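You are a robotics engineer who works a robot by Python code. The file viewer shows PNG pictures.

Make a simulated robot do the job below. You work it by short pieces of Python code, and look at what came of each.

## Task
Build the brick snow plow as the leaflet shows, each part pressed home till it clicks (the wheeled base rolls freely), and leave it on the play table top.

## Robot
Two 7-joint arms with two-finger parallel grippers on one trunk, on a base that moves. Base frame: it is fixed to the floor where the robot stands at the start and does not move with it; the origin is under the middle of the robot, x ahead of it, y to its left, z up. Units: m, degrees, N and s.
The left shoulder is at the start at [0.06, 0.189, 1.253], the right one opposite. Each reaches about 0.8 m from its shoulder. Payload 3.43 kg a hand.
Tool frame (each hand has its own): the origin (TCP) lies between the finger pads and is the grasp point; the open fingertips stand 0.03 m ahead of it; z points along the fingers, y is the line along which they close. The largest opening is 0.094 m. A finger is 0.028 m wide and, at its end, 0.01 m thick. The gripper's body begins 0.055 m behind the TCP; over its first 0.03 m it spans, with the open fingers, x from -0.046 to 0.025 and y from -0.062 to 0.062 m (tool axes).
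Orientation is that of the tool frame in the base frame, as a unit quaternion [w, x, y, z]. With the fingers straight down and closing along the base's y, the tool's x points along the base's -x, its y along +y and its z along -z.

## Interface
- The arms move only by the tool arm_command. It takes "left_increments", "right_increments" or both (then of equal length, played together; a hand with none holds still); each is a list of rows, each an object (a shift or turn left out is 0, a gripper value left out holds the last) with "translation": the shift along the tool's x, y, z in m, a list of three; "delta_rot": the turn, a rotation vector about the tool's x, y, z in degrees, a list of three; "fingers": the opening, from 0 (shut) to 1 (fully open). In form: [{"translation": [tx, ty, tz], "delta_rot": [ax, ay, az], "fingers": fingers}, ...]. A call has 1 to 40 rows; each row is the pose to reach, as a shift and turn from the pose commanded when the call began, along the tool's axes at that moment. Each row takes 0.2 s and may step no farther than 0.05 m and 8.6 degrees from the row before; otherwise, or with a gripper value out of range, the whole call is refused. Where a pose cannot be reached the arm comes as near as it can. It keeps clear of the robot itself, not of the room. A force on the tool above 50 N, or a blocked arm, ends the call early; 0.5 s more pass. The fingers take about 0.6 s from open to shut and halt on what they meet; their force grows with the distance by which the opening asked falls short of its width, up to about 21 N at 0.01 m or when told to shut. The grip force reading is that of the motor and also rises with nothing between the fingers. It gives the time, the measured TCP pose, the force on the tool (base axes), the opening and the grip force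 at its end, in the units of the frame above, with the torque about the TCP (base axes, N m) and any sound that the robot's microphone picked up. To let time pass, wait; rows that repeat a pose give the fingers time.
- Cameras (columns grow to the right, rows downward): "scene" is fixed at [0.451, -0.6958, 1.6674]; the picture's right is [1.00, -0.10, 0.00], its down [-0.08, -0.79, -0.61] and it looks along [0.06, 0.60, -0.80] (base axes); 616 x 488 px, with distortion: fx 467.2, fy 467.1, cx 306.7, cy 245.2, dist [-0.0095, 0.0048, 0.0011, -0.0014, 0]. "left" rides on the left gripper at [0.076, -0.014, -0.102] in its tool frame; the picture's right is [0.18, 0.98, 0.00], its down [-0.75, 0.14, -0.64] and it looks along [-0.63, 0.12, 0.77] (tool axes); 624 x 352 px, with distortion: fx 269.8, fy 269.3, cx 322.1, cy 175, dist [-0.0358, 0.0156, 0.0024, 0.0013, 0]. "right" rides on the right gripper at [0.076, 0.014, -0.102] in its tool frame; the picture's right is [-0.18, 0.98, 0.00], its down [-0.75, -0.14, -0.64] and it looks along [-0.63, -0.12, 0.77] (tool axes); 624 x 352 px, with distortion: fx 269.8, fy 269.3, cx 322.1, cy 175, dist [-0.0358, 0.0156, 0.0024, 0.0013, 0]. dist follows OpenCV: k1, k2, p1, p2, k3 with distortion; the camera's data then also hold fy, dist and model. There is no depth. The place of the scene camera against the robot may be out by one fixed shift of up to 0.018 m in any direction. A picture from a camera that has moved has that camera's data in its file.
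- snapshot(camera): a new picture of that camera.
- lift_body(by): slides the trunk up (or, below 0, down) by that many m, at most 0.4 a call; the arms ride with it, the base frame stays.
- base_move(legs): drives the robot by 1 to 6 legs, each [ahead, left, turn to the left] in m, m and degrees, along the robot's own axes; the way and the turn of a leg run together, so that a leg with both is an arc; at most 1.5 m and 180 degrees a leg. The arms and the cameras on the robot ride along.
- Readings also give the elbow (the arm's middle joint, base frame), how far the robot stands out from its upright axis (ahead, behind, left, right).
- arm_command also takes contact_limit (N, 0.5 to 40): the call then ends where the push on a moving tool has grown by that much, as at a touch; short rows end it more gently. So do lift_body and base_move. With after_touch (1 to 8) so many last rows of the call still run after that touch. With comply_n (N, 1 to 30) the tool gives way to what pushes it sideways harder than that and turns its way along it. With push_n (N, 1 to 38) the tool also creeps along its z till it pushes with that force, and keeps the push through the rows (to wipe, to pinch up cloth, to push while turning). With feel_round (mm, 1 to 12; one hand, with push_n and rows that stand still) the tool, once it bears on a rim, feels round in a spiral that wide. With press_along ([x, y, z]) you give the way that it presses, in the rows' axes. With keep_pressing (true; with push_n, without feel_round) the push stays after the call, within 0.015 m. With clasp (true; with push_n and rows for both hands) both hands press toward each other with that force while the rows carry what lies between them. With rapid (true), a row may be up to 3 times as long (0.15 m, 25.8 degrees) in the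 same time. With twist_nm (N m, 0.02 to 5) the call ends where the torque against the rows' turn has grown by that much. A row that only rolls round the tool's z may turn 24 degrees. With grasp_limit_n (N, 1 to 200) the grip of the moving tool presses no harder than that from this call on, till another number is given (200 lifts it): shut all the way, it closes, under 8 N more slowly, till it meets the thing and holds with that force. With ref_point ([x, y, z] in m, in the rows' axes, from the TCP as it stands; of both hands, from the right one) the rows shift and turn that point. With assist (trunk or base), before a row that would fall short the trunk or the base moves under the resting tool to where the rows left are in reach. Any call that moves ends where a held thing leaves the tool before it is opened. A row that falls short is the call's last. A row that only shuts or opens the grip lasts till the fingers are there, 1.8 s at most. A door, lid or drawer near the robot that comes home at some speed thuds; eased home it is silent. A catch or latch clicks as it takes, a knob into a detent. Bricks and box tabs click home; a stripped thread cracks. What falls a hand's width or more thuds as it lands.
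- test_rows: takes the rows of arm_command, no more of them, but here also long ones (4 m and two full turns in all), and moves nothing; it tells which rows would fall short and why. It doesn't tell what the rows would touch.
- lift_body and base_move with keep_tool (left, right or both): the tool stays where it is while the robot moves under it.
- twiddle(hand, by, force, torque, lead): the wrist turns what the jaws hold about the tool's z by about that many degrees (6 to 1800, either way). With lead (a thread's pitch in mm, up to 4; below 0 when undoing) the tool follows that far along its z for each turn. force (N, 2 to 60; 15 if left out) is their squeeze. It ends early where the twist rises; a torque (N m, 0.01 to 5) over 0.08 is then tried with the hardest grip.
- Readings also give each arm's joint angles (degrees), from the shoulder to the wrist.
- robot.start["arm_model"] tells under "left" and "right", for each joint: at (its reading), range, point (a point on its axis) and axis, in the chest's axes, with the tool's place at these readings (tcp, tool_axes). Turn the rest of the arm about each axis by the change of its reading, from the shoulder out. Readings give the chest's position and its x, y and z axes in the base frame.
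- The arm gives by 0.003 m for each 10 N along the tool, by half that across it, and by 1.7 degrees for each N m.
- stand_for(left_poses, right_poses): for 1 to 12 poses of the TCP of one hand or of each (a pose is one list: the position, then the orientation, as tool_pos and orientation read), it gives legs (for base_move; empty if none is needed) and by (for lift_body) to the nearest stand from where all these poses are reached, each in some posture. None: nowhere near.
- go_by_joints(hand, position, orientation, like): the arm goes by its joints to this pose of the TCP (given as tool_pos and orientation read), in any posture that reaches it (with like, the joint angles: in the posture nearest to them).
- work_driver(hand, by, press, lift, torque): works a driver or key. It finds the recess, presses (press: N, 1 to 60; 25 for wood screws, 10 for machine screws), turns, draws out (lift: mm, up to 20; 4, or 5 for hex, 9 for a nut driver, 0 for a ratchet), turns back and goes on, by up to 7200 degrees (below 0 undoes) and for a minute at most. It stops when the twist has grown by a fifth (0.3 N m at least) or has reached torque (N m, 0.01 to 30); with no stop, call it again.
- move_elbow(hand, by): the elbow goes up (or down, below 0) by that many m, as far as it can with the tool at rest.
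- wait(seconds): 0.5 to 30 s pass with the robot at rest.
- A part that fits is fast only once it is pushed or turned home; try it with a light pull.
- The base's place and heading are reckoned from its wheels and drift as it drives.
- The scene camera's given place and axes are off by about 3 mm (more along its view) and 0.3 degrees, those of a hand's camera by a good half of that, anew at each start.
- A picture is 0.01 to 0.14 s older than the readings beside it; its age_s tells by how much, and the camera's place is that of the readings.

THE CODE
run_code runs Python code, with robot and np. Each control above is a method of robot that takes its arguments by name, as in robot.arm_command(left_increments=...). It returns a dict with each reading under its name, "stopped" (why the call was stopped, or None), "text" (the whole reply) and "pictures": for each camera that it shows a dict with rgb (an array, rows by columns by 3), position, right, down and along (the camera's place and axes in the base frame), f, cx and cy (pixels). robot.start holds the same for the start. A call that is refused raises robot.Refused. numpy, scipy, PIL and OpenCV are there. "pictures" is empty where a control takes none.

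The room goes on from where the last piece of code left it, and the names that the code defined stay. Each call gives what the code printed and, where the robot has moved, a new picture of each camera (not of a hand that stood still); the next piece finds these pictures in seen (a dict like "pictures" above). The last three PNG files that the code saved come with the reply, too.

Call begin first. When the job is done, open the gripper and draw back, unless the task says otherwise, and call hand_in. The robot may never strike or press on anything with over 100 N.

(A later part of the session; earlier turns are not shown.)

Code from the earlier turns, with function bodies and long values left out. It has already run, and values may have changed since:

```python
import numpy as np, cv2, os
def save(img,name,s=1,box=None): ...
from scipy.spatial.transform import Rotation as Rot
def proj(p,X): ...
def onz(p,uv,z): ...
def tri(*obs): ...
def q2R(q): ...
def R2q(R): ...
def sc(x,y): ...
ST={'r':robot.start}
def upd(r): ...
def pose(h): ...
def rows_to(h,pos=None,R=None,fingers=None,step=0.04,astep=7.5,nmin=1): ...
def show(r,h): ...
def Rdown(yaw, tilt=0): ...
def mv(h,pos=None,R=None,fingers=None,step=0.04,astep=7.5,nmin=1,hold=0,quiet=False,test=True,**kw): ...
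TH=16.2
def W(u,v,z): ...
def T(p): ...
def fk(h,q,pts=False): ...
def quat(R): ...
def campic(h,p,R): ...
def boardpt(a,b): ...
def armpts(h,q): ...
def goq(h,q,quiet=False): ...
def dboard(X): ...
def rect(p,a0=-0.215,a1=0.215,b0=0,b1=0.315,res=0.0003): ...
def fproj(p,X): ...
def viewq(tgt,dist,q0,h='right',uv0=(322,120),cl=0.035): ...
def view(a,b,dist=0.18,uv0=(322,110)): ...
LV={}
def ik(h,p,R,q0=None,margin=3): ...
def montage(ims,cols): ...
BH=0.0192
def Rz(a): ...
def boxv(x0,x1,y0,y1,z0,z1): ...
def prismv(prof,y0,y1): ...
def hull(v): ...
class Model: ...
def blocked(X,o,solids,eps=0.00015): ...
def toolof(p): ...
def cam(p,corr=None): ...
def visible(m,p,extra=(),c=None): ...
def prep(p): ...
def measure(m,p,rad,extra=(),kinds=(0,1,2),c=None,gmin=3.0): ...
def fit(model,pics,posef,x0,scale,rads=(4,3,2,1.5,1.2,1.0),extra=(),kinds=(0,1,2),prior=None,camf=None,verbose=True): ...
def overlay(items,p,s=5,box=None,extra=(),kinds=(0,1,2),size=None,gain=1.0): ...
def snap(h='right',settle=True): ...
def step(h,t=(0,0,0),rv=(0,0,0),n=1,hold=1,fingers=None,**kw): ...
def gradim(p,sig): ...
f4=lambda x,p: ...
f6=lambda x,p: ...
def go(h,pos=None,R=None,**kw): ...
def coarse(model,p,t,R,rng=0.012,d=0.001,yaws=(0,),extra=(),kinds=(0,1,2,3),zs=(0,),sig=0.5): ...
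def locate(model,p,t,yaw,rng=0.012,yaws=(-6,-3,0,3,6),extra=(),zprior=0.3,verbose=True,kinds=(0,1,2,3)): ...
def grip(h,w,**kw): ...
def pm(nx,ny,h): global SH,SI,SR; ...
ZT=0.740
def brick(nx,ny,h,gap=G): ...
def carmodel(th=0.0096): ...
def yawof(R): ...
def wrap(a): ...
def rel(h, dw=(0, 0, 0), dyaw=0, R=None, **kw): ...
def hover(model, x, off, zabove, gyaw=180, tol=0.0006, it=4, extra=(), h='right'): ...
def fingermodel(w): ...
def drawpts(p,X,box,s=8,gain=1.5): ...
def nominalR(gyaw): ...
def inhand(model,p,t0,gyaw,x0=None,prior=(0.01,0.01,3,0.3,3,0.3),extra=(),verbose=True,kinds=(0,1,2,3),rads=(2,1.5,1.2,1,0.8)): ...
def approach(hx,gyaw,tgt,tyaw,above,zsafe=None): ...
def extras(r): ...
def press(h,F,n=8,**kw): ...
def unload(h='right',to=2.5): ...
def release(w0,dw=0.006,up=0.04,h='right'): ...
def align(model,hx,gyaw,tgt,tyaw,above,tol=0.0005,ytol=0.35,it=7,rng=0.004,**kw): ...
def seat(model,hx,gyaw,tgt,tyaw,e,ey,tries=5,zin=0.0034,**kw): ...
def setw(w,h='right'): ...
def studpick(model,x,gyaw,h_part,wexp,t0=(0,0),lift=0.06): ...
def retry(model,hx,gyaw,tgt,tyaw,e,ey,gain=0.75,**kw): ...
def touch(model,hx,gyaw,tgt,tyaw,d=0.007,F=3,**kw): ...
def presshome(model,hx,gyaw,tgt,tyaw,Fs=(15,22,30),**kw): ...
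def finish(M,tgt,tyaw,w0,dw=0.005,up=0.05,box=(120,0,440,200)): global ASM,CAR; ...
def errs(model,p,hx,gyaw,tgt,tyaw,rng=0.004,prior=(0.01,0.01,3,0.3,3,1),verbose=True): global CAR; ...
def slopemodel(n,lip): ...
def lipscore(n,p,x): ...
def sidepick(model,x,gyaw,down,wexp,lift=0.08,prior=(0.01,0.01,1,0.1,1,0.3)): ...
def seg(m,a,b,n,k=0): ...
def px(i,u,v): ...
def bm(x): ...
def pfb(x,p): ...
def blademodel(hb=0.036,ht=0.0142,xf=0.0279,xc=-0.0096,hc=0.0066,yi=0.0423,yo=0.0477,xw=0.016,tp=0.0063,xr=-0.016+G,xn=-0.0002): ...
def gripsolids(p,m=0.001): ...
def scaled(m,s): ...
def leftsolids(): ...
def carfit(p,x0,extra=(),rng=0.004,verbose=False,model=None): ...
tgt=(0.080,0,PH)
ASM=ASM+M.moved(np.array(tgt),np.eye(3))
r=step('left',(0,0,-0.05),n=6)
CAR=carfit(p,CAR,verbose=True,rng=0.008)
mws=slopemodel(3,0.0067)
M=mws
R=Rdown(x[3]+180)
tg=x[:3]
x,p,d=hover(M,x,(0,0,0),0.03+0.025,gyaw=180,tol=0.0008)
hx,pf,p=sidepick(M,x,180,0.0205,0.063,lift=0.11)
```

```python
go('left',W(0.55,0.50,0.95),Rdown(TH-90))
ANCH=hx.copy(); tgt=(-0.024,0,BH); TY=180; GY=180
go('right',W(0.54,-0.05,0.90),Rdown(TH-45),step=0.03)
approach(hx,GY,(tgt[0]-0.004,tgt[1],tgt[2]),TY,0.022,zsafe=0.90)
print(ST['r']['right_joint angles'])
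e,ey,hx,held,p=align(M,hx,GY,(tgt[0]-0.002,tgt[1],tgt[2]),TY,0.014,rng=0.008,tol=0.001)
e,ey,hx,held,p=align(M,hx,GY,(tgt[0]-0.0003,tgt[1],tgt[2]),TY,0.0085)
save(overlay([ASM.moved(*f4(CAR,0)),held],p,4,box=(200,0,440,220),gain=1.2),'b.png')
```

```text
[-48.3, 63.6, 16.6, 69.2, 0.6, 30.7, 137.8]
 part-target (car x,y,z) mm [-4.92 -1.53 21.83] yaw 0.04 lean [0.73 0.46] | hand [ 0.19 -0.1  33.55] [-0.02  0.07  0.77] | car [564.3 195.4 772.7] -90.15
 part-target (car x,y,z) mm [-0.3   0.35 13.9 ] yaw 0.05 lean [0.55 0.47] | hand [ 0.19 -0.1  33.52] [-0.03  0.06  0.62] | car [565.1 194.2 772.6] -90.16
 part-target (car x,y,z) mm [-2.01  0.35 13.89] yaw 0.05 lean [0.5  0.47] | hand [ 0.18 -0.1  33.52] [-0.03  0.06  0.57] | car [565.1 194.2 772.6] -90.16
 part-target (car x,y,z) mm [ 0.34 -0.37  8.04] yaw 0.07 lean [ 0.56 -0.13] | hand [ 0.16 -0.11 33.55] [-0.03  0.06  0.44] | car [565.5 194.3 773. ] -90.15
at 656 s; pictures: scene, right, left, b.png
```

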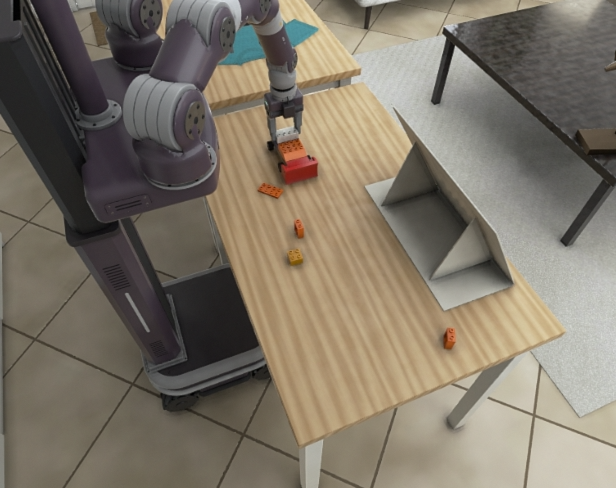

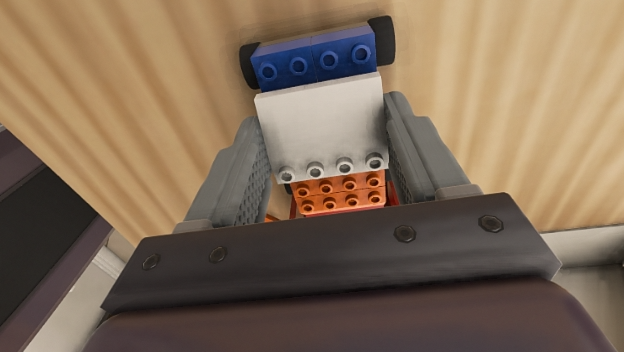

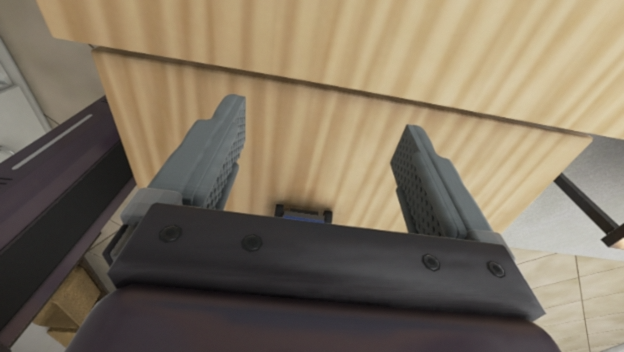

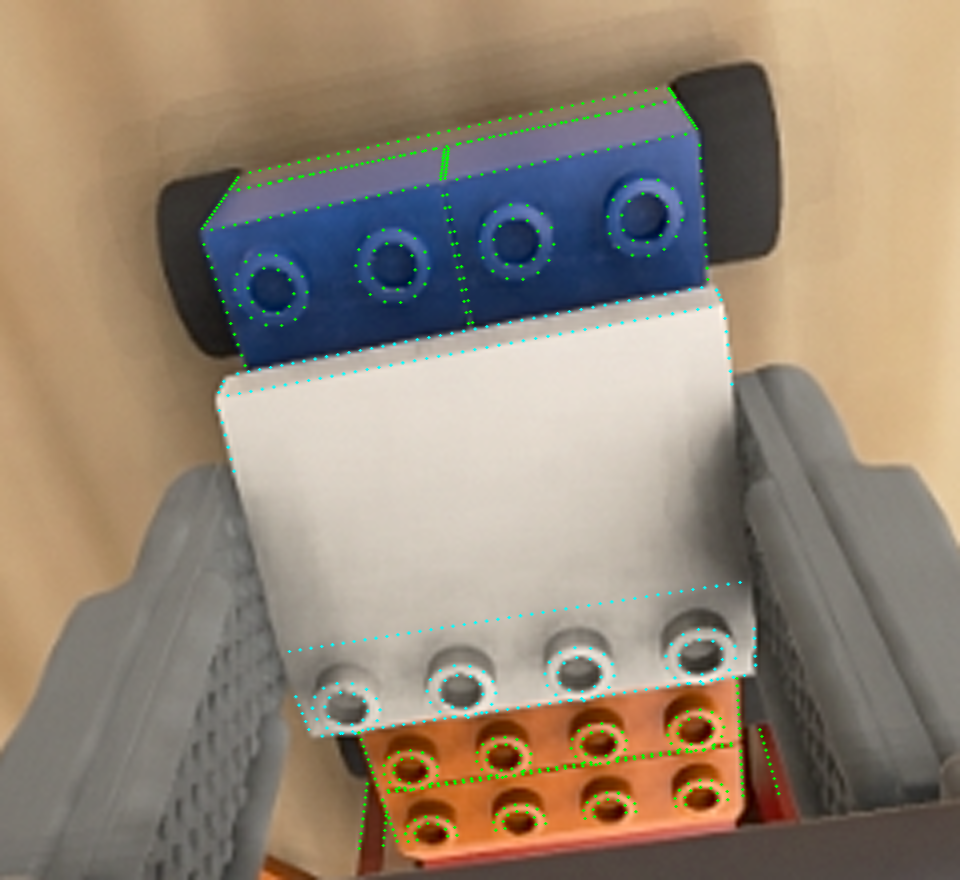

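```python
e,ey,hx,held,p=touch(M,hx,GY,tgt,TY,d=0.009)
e,ey,hx=seat(M,hx,GY,tgt,TY,e,ey,tries=6,zin=0.0034)
```

```text
touch stopped in row 12  [-0.3, -0.6, -0.2] {}
 part-target (car x,y,z) mm [-0.03  0.02  3.95] yaw -0.14 lean [ 0.51 -0.02] | hand [ 0.14 -0.12 33.57] [-0.01  0.08  0.36] | car [564.1 193.9 773. ] -90.04
  touch stopped in row 9 ( [-0.6, 0.3, 0.8] {}
 part-target (car x,y,z) mm [-4.2  -0.18  4.57] yaw -0.11 lean [0.31 0.04] | hand [ 0.15 -0.11 33.52] [-0.01  0.08  0.29] | car [564.  189.9 772.4] -90.09
  touch stopped in row 10  [0.6, 0.1, 0.6] {}
 part-target (car x,y,z) mm [-1.26  0.13  4.57] yaw -0.11 lean [0.4  0.09] | hand [ 0.14 -0.12 33.56] [-0.    0.08  0.31] | car [565.2 190.1 772.2] -90.06
  touch stopped in row 9 ( [-0.7, 0.3, -0.2] {}
 part-target (car x,y,z) mm [-0.02  0.01  3.88] yaw -0.16 lean [ 0.38 -0.02] | hand [ 0.14 -0.12 33.56] [-0.    0.08  0.34] | car [565.7 189.2 770.8] -90.05
  touch stopped in row 8 ( [-0.9, 0.1, 0.1] {}
 part-target (car x,y,z) mm [-0.03 -0.02  3.85] yaw -0.07 lean [ 0.38 -0.01] | hand [ 0.14 -0.13 33.57] [-0.01  0.08  0.34] | car [565.7 189.6 770.8] -90.17
  touch stopped in row 9 ( [-0.5, -1.0, -0.5] {}
 part-target (car x,y,z) mm [-0.03 -0.03  3.83] yaw -0.05 lean [ 0.41 -0.02] | hand [ 0.15 -0.12 33.56] [-0.    0.08  0.35] | car [566.1 189.4 770.8] -90.20
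  touch stopped in row 9 ( [-0.6, -0.8, 0.4] {}
 part-target (car x,y,z) mm [-0.01 -0.02  3.73] yaw -0.08 lean [0.42 0.  ] | hand [ 0.14 -0.13 33.57] [-0.    0.08  0.33] | car [566.6 191.8 772.4] -90.20
at 685 s; pictures: scene, right
```

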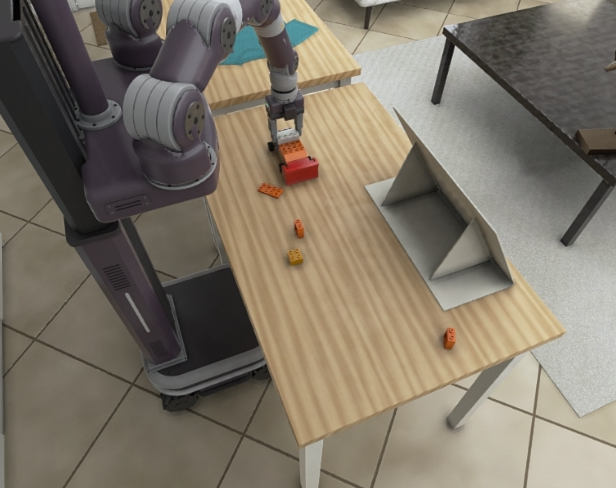

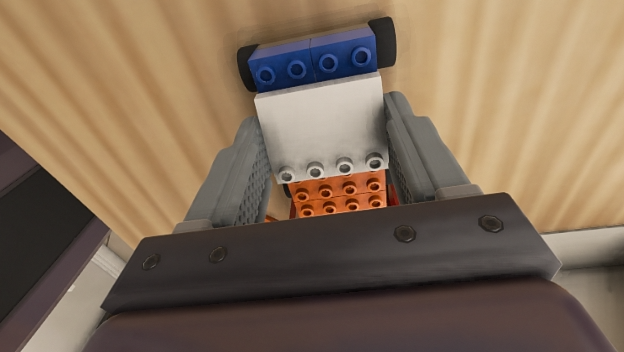

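```python
ANCH=None
r,e,hx=presshome(M,hx,GY,tgt,TY,Fs=(14,24,32),prior=(0.01,0.01,0.3,0.3,3,1))
```

```text
right pos [0.4833 0.364  0.829 ] q [-0.001, 0.603, 0.798, 0.002] F [-1.7, -0.2, 13.8] T [-0.06, 0.05, -0.1] w 0.063 gf 20.8 stop None
{}
 part-target (car x,y,z) mm [-0.03 -0.01  3.19] yaw -0.06 lean [ 0.56 -0.03] | hand [ 0.17 -0.12 33.52] [-0.01  0.07  0.39] | car [565.2 191.7 772.8] -90.19
right pos [0.4831 0.3655 0.8267] q [-0.002, 0.601, 0.799, 0.004] F [-2.0, -1.0, 23.8] T [-0.01, 0.14, 0.02] w 0.0632 gf 21.0 stop None
{}
 part-target (car x,y,z) mm [-0.03  0.    2.95] yaw -0.01 lean [ 0.48 -0.12] | hand [ 0.15 -0.12 32.33] [-0.05  0.07  0.1 ] | car [564.7 192.3 772.1] -90.22
right pos [0.4833 0.3647 0.817 ] q [-0.002, 0.601, 0.799, 0.003] F [-3.3, -1.0, 24.8] T [-0.07, 0.09, 0.03] w 0.0633 gf 21.5 stop None
{}
 part-target (car x,y,z) mm [-1.09  0.1  -6.47] yaw -0.34 lean [ 2.75 -0.14] | hand [ 0.91 -0.02 31.32] [0.26 0.09 2.31] | car [566. 193. 772.] -90.13
at 692 s; pictures: scene, right
```

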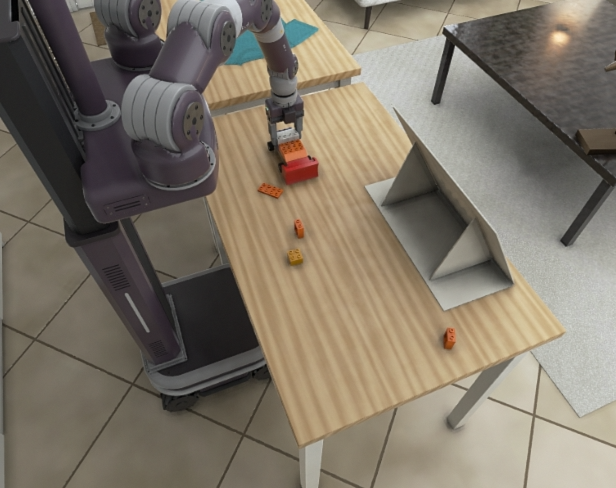

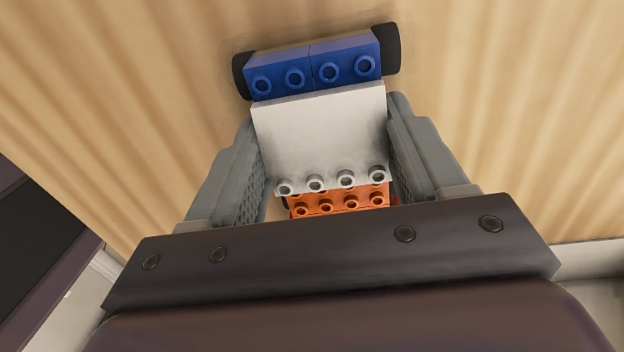

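```python
release(0.064,0.010,0.06)
grip('right',0.094)
go('right',W(0.555,0.205,0.88),Rdown(TH))
def partoncar(M,p,tgt,tyaw,z0,model=None):
    global CAR
    t=CAR[:3]+Rz(CAR[3])@(np.array(tgt)+[0,0,z0])
    CAR=carfit(p,CAR,M.moved(t,Rz(CAR[3]+tyaw)).solids,rng=0.006,model=model)
    t=CAR[:3]+Rz(CAR[3])@(np.array(tgt)+[0,0,z0])
    x=fit(M,[p],f6,np.r_[t,CAR[3]+tyaw,0,0],[1e-3]*3+[1]*3,rads=(2.4,1.5,1,1),kinds=(0,1,2,3),extra=(ASM if model is None else model).moved(*f4(CAR,0)).solids,verbose=False)
    t,R=f6(x,p); Rc=Rz(CAR[3]); print('on car',((Rc.T@(t-CAR[:3])-tgt)*1000).round(2),'yaw %.2f'%wrap(x[3]-CAR[3]-tyaw),'lean',np.degrees(Rc.T@R[:,2])[:2].round(2),'car',T(CAR[:3]),CAR[3]-TH)
    return M.moved(t,R)
p=snap(); mm=partoncar(M,p,tgt,TY,0.003)
save(overlay([ASM.moved(*f4(CAR,0)),mm],p,4,box=(140,0,440,180),gain=1.2),'b.png')
```

```text
F 5.4
right pos [0.4831 0.3626 0.8155] q [0.001, 0.602, 0.798, 0.001] F [0.4, 0.1, 1.8] T [0.01, -0.05, 0.03] w 0.0634 gf 2.3 stop None
right pos [0.4835 0.3622 0.8148] q [0.001, 0.602, 0.798, 0.001] F [1.2, 0.2, -0.4] T [0.04, -0.03, 0.01] w 0.0736 gf 0.0 stop None
right pos [0.4831 0.3632 0.8755] q [0.001, 0.602, 0.798, 0.001] F [0.8, 0.6, 0.0] T [-0.04, -0.01, -0.03] w 0.0736 gf 0.0 stop None
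right pos [0.4839 0.3634 0.8745] q [0.001, 0.602, 0.798, 0.0] F [-0.4, -0.3, -0.6] T [-0.02, -0.02, 0.01] w 0.0938 gf 0.1 stop None
on car [-0.25 -0.2   1.83] yaw -0.00 lean [ 1.31 -0.16] car [0.5643 0.1895 0.7724] -89.98987482098823
at 706 s; pictures: scene, right, b.png
```

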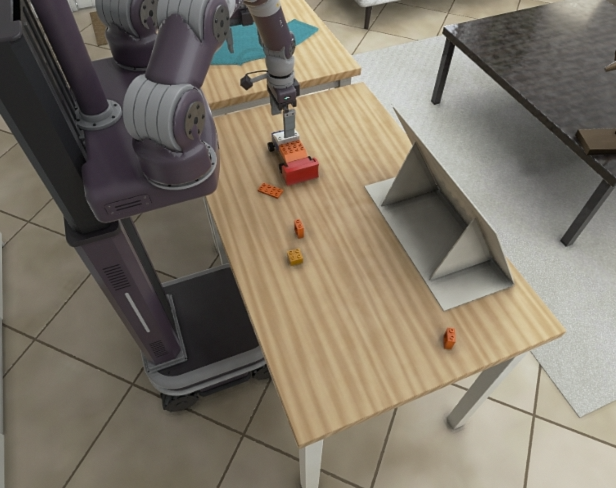

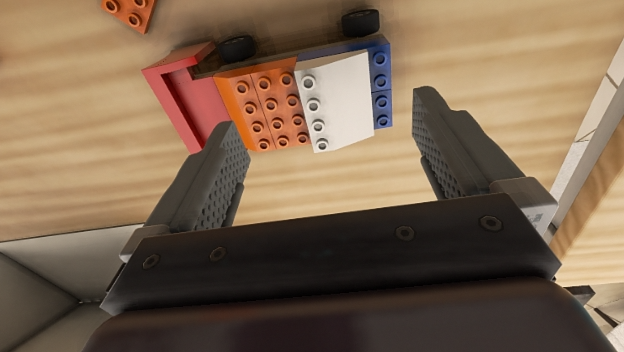

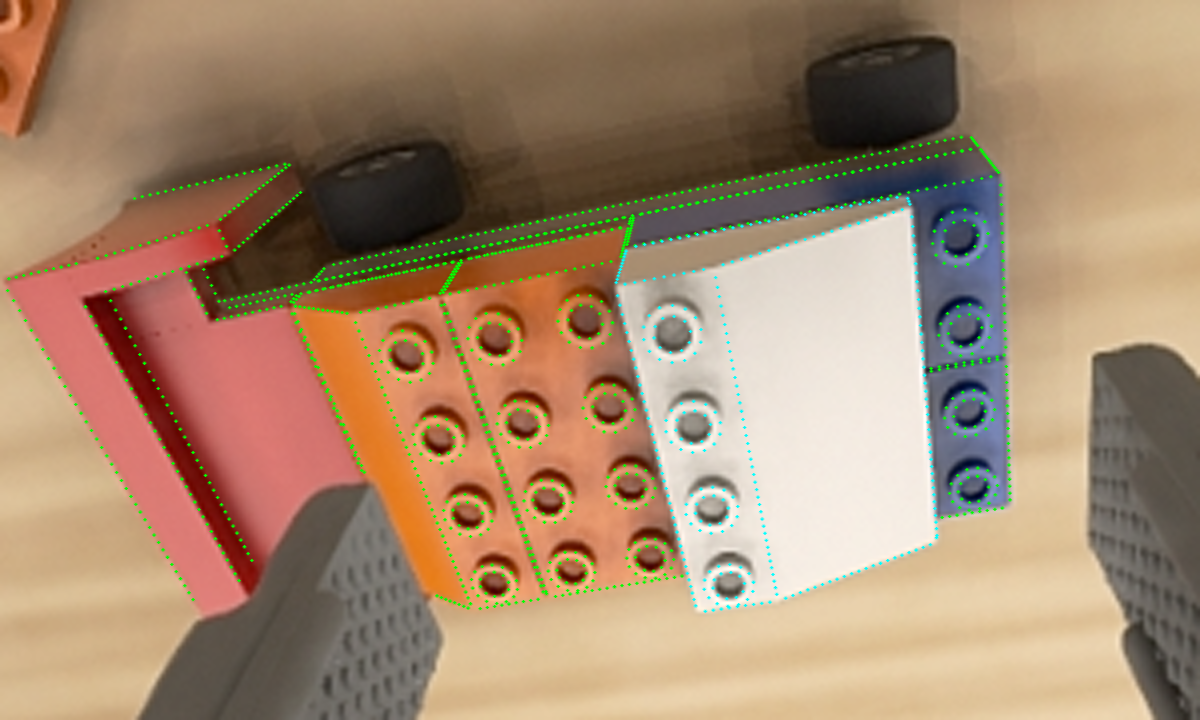

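```python
ASMW=ASM+M.moved(np.array(tgt)+[0,0,0.0022],Rz(180))
setw(0.0135)
Rt=Rot.from_rotvec(Rz(CAR[3])@np.array([0,-3,0]),degrees=True).as_matrix()@Rdown(CAR[3]+90); print('tool z in car',Rz(CAR[3]).T@Rt[:,2])
def tipgoal(z): return CAR[:3]+Rz(CAR[3])@np.array([-0.008,0,z])
go('right',tipgoal(0.0406+0.013)-Rt[:,2]*0.03,Rt,step=0.01)
for i in range(4):
    p=snap(); CAR=carfit(p,CAR,model=ASMW); tp,tR=toolof(p); d=tipgoal(0.0406+0.008)-(tp+tR[:,2]*0.03); print((Rz(CAR[3]).T@d*1000).round(2),wrap(yawof(tR)-CAR[3]-90))
    if np.abs(d[:2]).max()<0.0006 and abs(d[2])<0.0015: break
    rel('right',d*(0.8 if np.linalg.norm(d)<0.002 else 1))
save(overlay([ASMW.moved(*f4(CAR,0))],p,4,box=(140,0,440,180),gain=1.2),'b.png')
```

```text
right pos [0.4756 0.3517 0.8797] q [-0.003, -0.141, 0.99, 0.001] F [0.5, 0.2, 0.8] T [-0.02, -0.02, 0.0] w 0.014 gf 0.0 stop None
tool z in car [ 0.0523 -0.     -0.9986]
[ 0.04  0.95 -5.63] -0.028175253043855264
[-0.04  0.49 -0.84] -0.011107594506768237
at 709 s; pictures: scene, right, b.png
```

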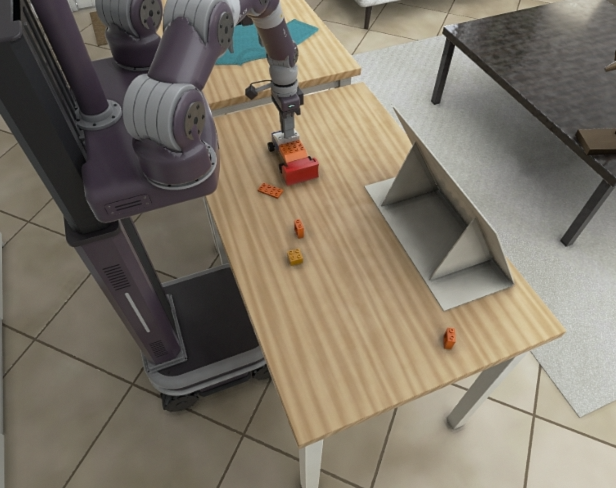

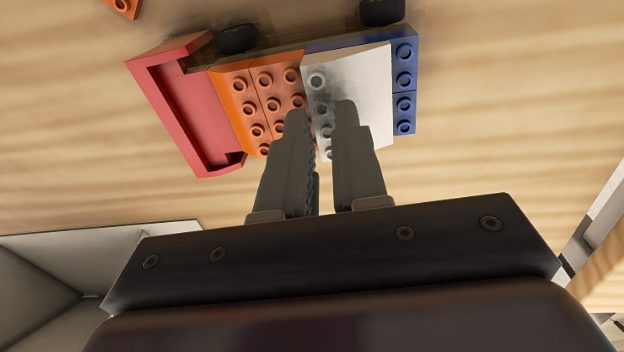

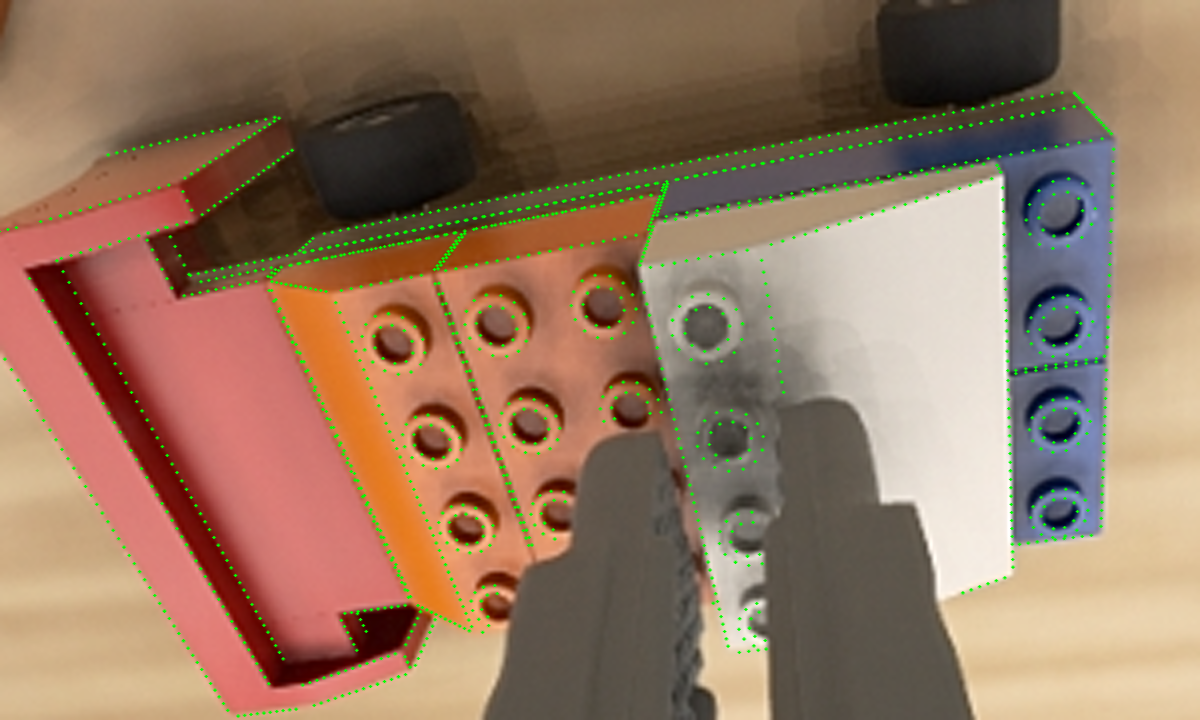

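```python
r=rel('right',(0,0,-0.0115),n=23,contact_limit=2.5); show(r,'right')
p=snap(); CAR=carfit(p,CAR,model=ASMW); tp,tR=toolof(p); tips=Rz(CAR[3]).T@(tp+tR[:,2]*0.03-CAR[:3]); print('tips in car',tips*1000)
assert tips[2]<0.0428
r=grip('right',0.0); assert 0.0075<r['right_gripper_width']<0.0105
pa_=[float(a) for a in pose('right')[1].T@np.array([0,0,-1.])]
for F in (26,34):
    r=press('right',F,n=8,press_along=pa_)
    p=snap(); mm=partoncar(M,p,tgt,TY,0.001)
    if r.get('heard') or r['stopped']: break
save(overlay([ASM.moved(*f4(CAR,0)),mm],p,4,box=(140,0,440,180),gain=1.2),'b.png')
```

```text
right pos [0.487  0.3486 0.8428] q [0.006, -0.141, 0.99, -0.026] F [0.7, -0.1, -0.4] T [0.01, -0.01, 0.03] w 0.014 gf 0.2 stop stopped in row 22 (right hand): the force on the tool changed by as much as was asked; the commanded pose now lies on the row's line, as far along as the tool got
tips in car [-8.1663 -0.5133 39.7986]
right pos [0.4857 0.3487 0.8413] q [0.006, -0.14, 0.99, -0.027] F [-2.0, 0.3, 0.4] T [-0.01, 0.01, -0.02] w 0.0086 gf 20.7 stop None
right pos [0.486  0.3506 0.8413] q [0.006, -0.141, 0.99, -0.021] F [-3.9, -1.1, 24.2] T [0.06, 0.17, 0.0] w 0.0086 gf 21.3 stop None
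{}
on car [-0.14 -0.21  1.56] yaw 0.08 lean [2.61 0.03] car [0.5659 0.1933 0.7725] -90.07835876410682
right pos [0.4859 0.3511 0.8412] q [0.007, -0.14, 0.99, -0.019] F [-4.1, -0.6, 33.9] T [0.12, 0.27, 0.02] w 0.0086 gf 21.0 stop None
{}
on car [-0.18 -0.16  1.32] yaw 0.10 lean [ 2.51 -0.01] car [0.5656 0.195  0.7722] -90.16302405915005
at 721 s; pictures: scene, right, b.png
```

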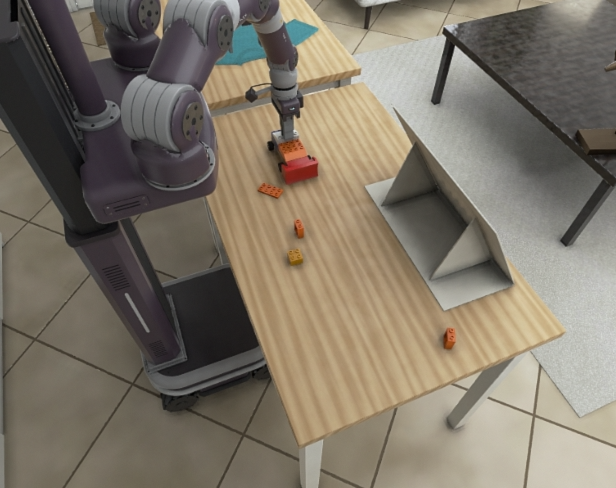

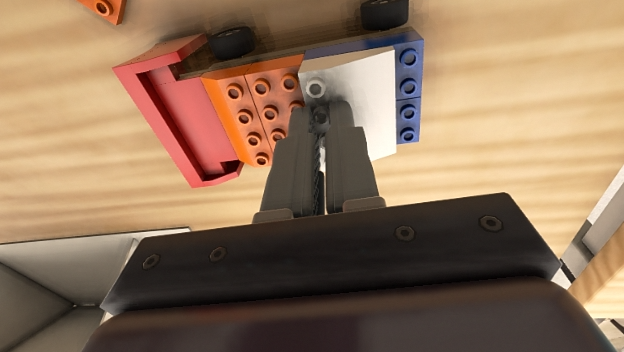

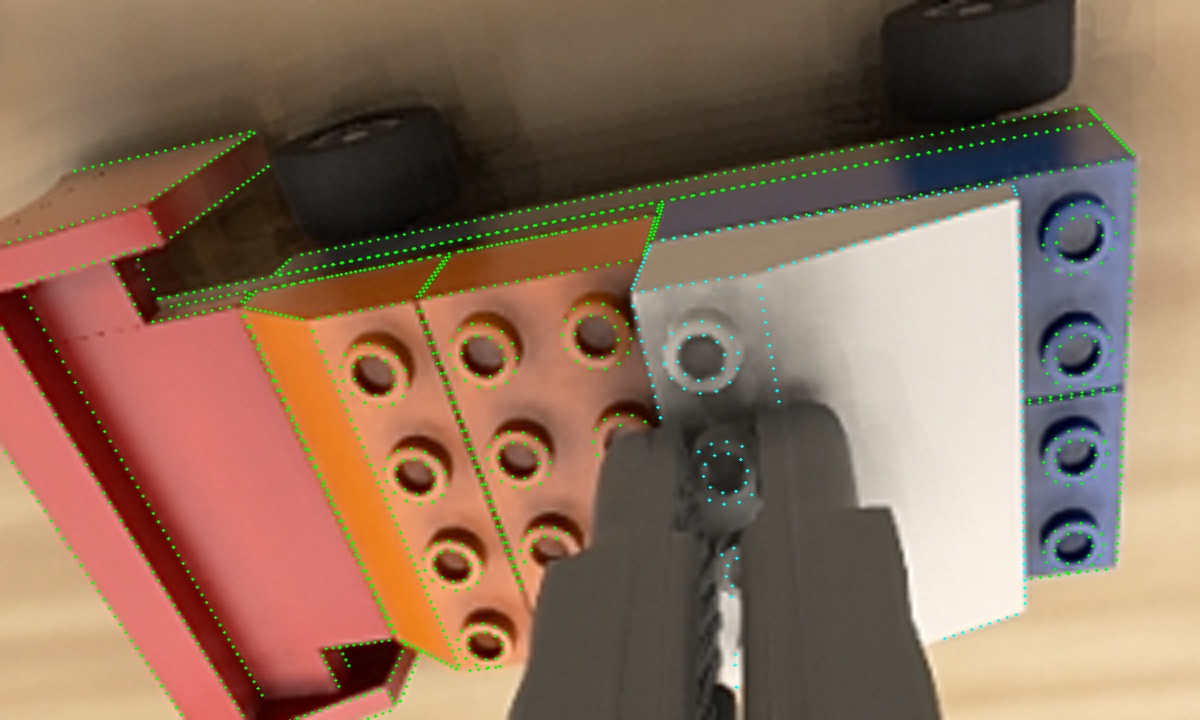

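```python
release(0.009,0.005,0.02)
grip('right',0.0)
ASMW=ASM+M.moved(np.array(tgt)+[0,0,0.0014],Rot.from_euler('y',2.5,degrees=True).as_matrix()@Rz(180))
p=snap(); CAR=carfit(p,CAR,model=ASMW,rng=0.008,verbose=True)
Rt=Rdown(CAR[3]+90)
def tipgoal(z): return CAR[:3]+Rz(CAR[3])@np.array([-0.046,0,z])
go('right',tipgoal(0.056)+[0,0,0.03],Rt,step=0.015)
go('right',tipgoal(0.040)+[0,0,0.03],Rt,step=0.008)
for i in range(3):
    p=snap(); CAR=carfit(p,CAR,model=ASMW); tp,tR=toolof(p); d=tipgoal(0.038)-(tp+tR[:,2]*0.03); print((Rz(CAR[3]).T@d*1000).round(2))
    if np.abs(d[:2]).max()<0.001 and abs(d[2])<0.0015: break
    rel('right',d)
def tipsincar(model):
    global CAR
    p=snap(); CAR=carfit(p,CAR,model=model); tp,tR=toolof(p); t=Rz(CAR[3]).T@(tp+tR[:,2]*0.03-CAR[:3]); print('tips in car',(t*1000).round(2),'car',T(CAR[:3])); return t,p
r=step('right',(0,0,0.010),n=20,contact_limit=2); show(r,'right')
t,p=tipsincar(ASMW)
r=press('right',4,n=6); t,p=tipsincar(ASMW)
```

```text
F 3.2
right pos [0.4855 0.3506 0.8398] q [0.004, -0.14, 0.99, -0.026] F [2.0, 0.0, 3.7] T [0.05, 0.03, 0.01] w 0.0096 gf 3.0 stop None
right pos [0.4863 0.3511 0.8414] q [0.004, -0.14, 0.99, -0.026] F [0.1, -0.1, -0.2] T [0.03, 0.02, -0.02] w 0.0145 gf 0.1 stop None
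right pos [0.484  0.3511 0.8588] q [0.004, -0.14, 0.99, -0.026] F [0.2, -0.3, -0.9] T [-0.01, 0.01, 0.0] w 0.0145 gf 0.0 stop None
right pos [0.4845 0.3513 0.8588] q [0.003, -0.14, 0.99, -0.026] F [-0.3, -0.7, 0.1] T [0.01, 0.01, -0.03] w 0.0001 gf 15.1 stop None
 fit n [1708] mad [0.24]
 score 0.72 uvz [565.2 191.2 771.9] yaw -90.08
[ 0.07  1.39 -1.31]
[ 0.55 -0.51 -0.06]
right pos [0.4775 0.3865 0.8324] q [0.0, -0.14, 0.99, 0.0] F [-0.1, 0.1, 1.0] T [-0.02, 0.01, -0.01] w 0.0001 gf 14.6 stop stopped in row 17 (right hand): the force on the tool changed by as much as was asked; the commanded pose now lies on the row's line, as far along as the tool got
tips in car [-47.56   0.13  30.98] car [0.565  0.1912 0.7719]
right pos [0.4774 0.3866 0.8323] q [0.0, -0.14, 0.99, 0.0] F [-1.3, 0.6, 4.5] T [-0.04, 0.07, -0.02] w 0.0001 gf 14.7 stop None
{}
tips in car [-47.54   0.08  30.91] car [0.565  0.1913 0.7719]
at 740 s; pictures: scene, right
```

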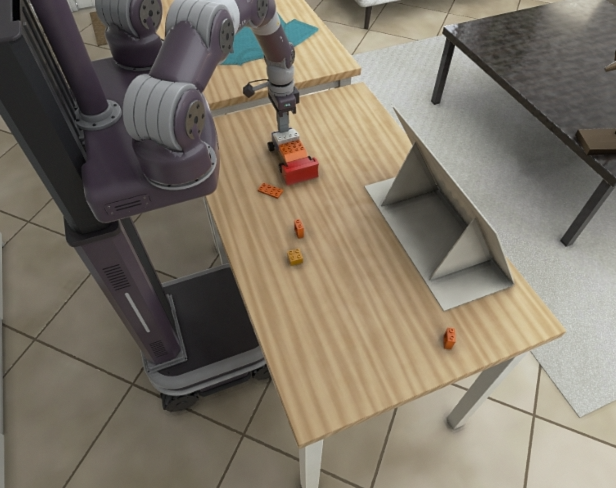

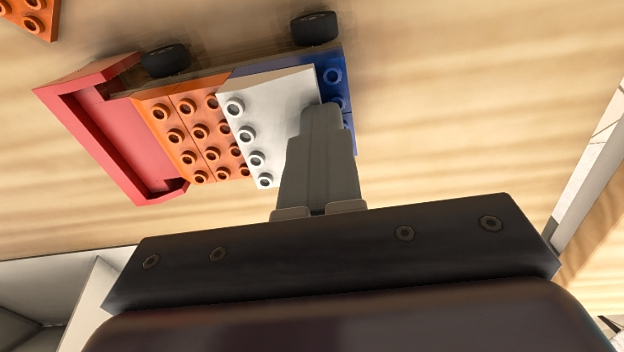

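```python
for F in (12,20,27):
    r=press('right',F,n=5); t,p=tipsincar(ASMW)
    if r.get('heard') or r['stopped'] or t[0]<-0.051: break
mm=partoncar(M,p,tgt,TY,0.0)
save(overlay([ASM.moved(*f4(CAR,0)),mm],p,4,box=(100,0,400,200),gain=1.2),'b.png')
```

```text
right pos [0.4756 0.386  0.8339] q [0.0, -0.14, 0.99, 0.0] F [-2.6, 0.4, 10.4] T [-0.11, 0.01, -0.03] w 0.0001 gf 14.5 stop None
{}
tips in car [-47.53   0.09  30.75] car [0.5643 0.1914 0.7724]
right pos [0.4768 0.3883 0.8316] q [0.002, -0.14, 0.99, 0.0] F [-1.5, -0.1, 20.4] T [-0.24, 0.03, -0.04] w 0.0001 gf 14.6 stop None
{'heard': 'click'}
tips in car [-48.03   0.18  29.13] car [0.5644 0.1911 0.7719]
on car [-0.05 -0.09  0.28] yaw -0.14 lean [-0.44  0.19] car [0.5645 0.1911 0.7719] -90.18233468994818
at 744 s; pictures: scene, b.png
```

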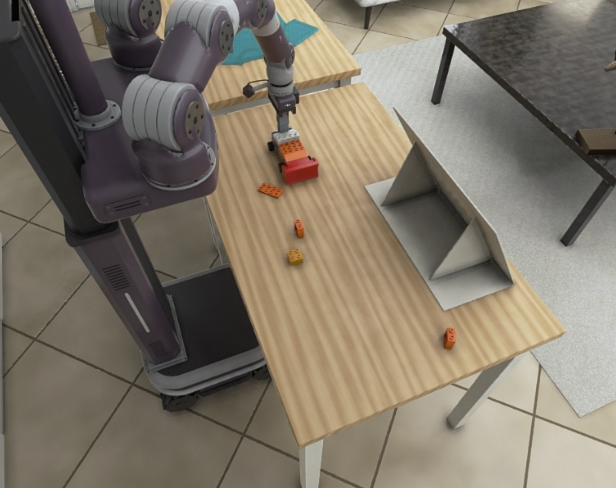

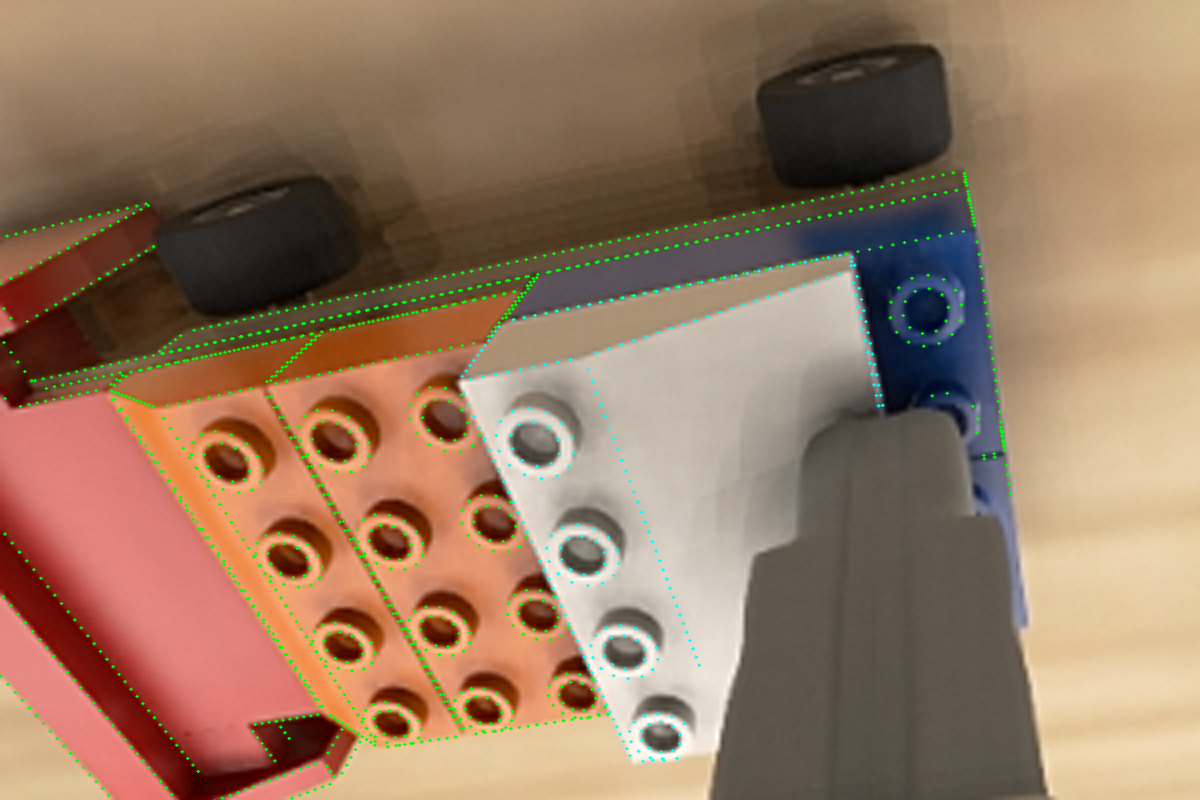

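```python
print(unload(to=1.0)); step('right',(0,0,-0.006),n=6,hold=0); step('right',(0,0,-0.05),n=4)
ASM=ASM+M.moved(np.array(tgt),Rz(180))
grip('right',0.094)
p=snap(); CAR=carfit(p,CAR,verbose=True,rng=0.008)
go('right',W(0.53,0.0,0.89),Rdown(TH))
go('right',W(0.475,-0.065,0.83),Rdown(TH)); pw1=snap()
go('right',W(0.52,-0.075,0.835),Rdown(TH+90))
go('right',W(0.52,-0.07,0.83),Rdown(TH+150)); pw2=snap()
save(montage([pw1['rgb'][40:200,240:400],pw2['rgb'][40:200,240:400]],2),'a.png',5)
```

```text
1.8
right pos [0.4761 0.3853 0.8858] q [-0.001, -0.14, 0.99, 0.001] F [-0.2, 0.5, 0.3] T [0.0, 0.0, -0.01] w 0.0942 gf 0.1 stop None
 fit n [1807] mad [0.18]
 score 0.74 uvz [565.6 189.4 772.2] yaw -90.17
at 762 s; pictures: scene, right, a.png
```

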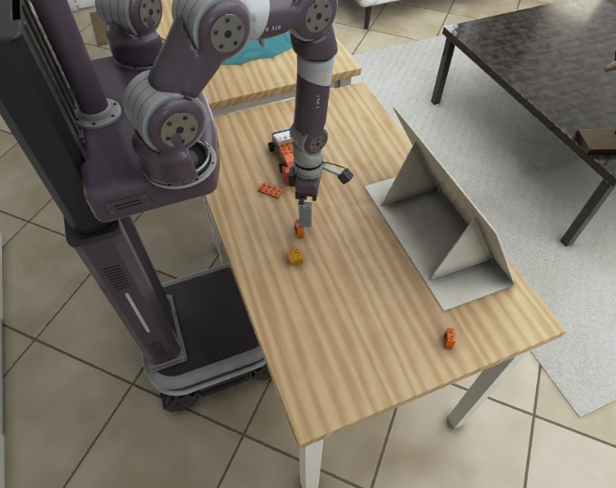

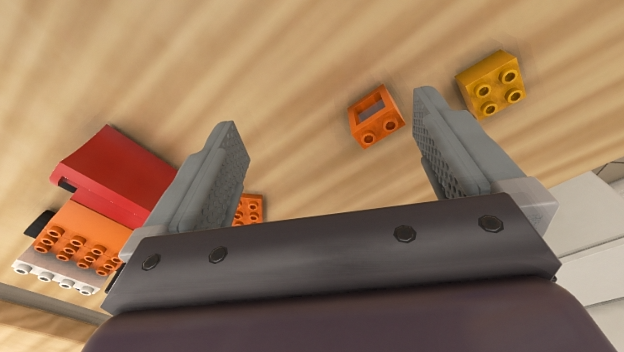

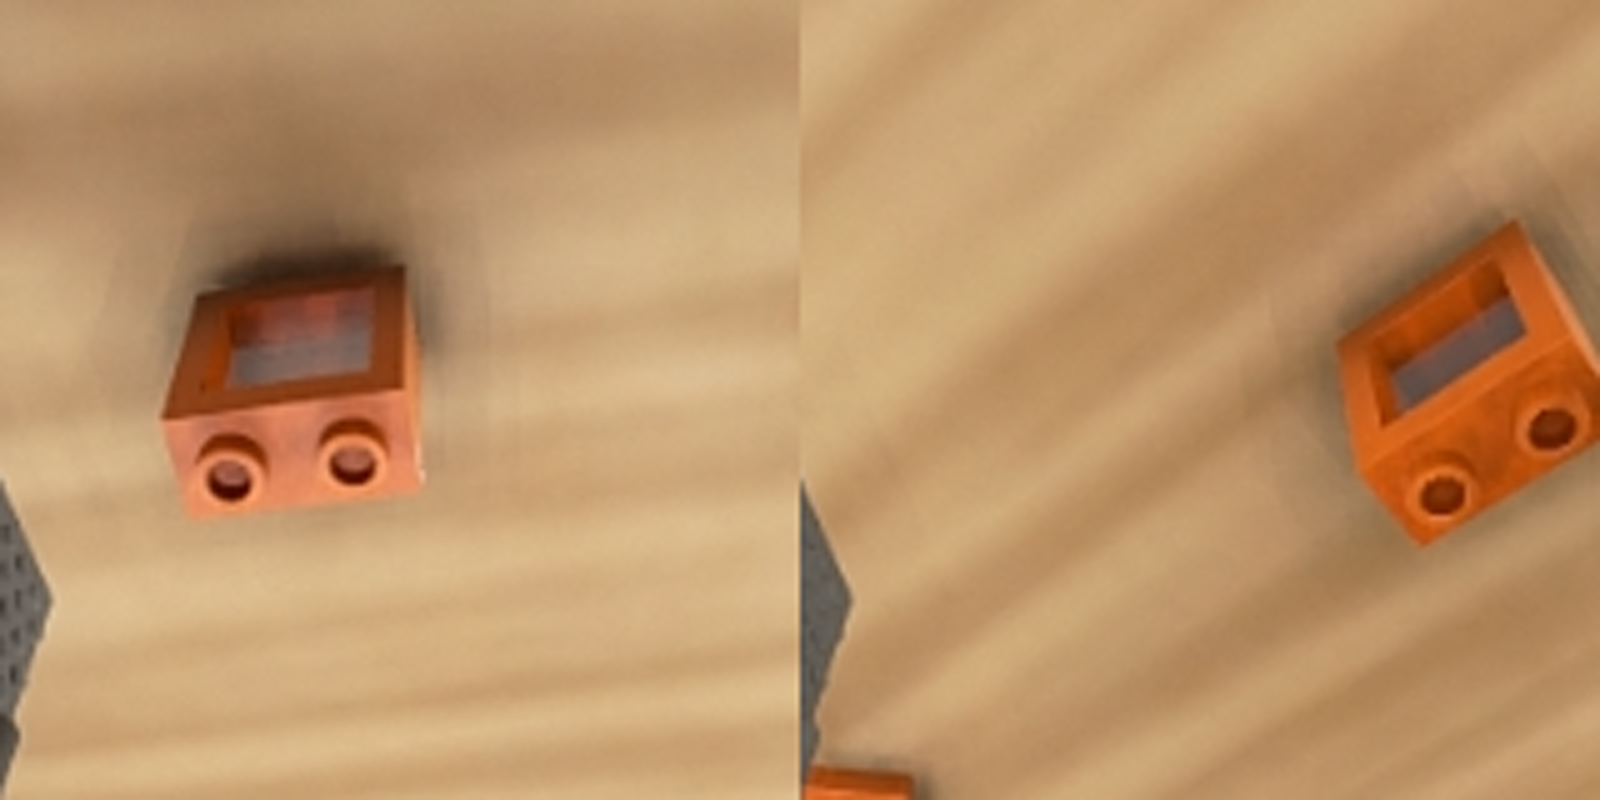

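```python
def lp(a0,b1,res,x,y): return a0+x*res,b1-y*res
a,b=lp(0.052-0.058,0.147+0.047,0.00011,505,330)
i1=rect(LV[7],a-0.015,a+0.015,b-0.016,b+0.016,0.00004)
a,b=lp(0.052-0.058,0.147+0.047,0.00011,900,90)
i2=rect(LV[7],a-0.015,a+0.015,b-0.016,b+0.016,0.00004)
a,b=lp(-0.17,0.104,0.00011,605,290)
i3=rect(LV[9],a-0.018,a+0.018,b-0.016,b+0.016,0.00004)
save(np.hstack([i1[:790],i2[:790]]),'a.png'); save(i3,'b.png')
def winmodel():
    m=brick(2,1,2*BH); return m
mwin=winmodel(); M=mwin
xw=locate(M,pw1,W(0.49,-0.075,ZT),TH-95,rng=0.02,yaws=(-9,-6,-3,0,3,6,9))
xw2=locate(M,pw2,xw[:3],xw[3],rng=0.005,yaws=(0,))
def face(p,x,side,res=0.00005):
    a=np.arange(-0.02,0.02,res)*-side; z=np.arange(0.043,-0.003,-res); A,Zz=np.meshgrid(a,z)
    X=np.stack([A,np.full_like(A,side*0.0078),Zz],-1)@Rz(x[3]).T+x[:3]
    uv=fproj(cam(p),X).astype(np.float32); print('cam in part',Rz(x[3]).T@(cam(p)['position']-x[:3]))
    return cv2.remap(p['rgb'],uv[...,0],uv[...,1],cv2.INTER_LANCZOS4)
save(np.hstack([face(pw1,xw,-1),face(pw2,xw2,1)]),'c.png')
```

```text
fit n [219] mad [0.09]
 score 0.73 uvz [487.1 -85.9 739.6] yaw -92.37
 fit n [212] mad [0.11]
 score 0.78 uvz [488.8 -85.2 740. ] yaw -92.57
cam in part [-0.0286 -0.0874  0.1906]
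cam in part [0.0259 0.0916 0.1908]
at 762 s; pictures: a.png, b.png, c.png
```

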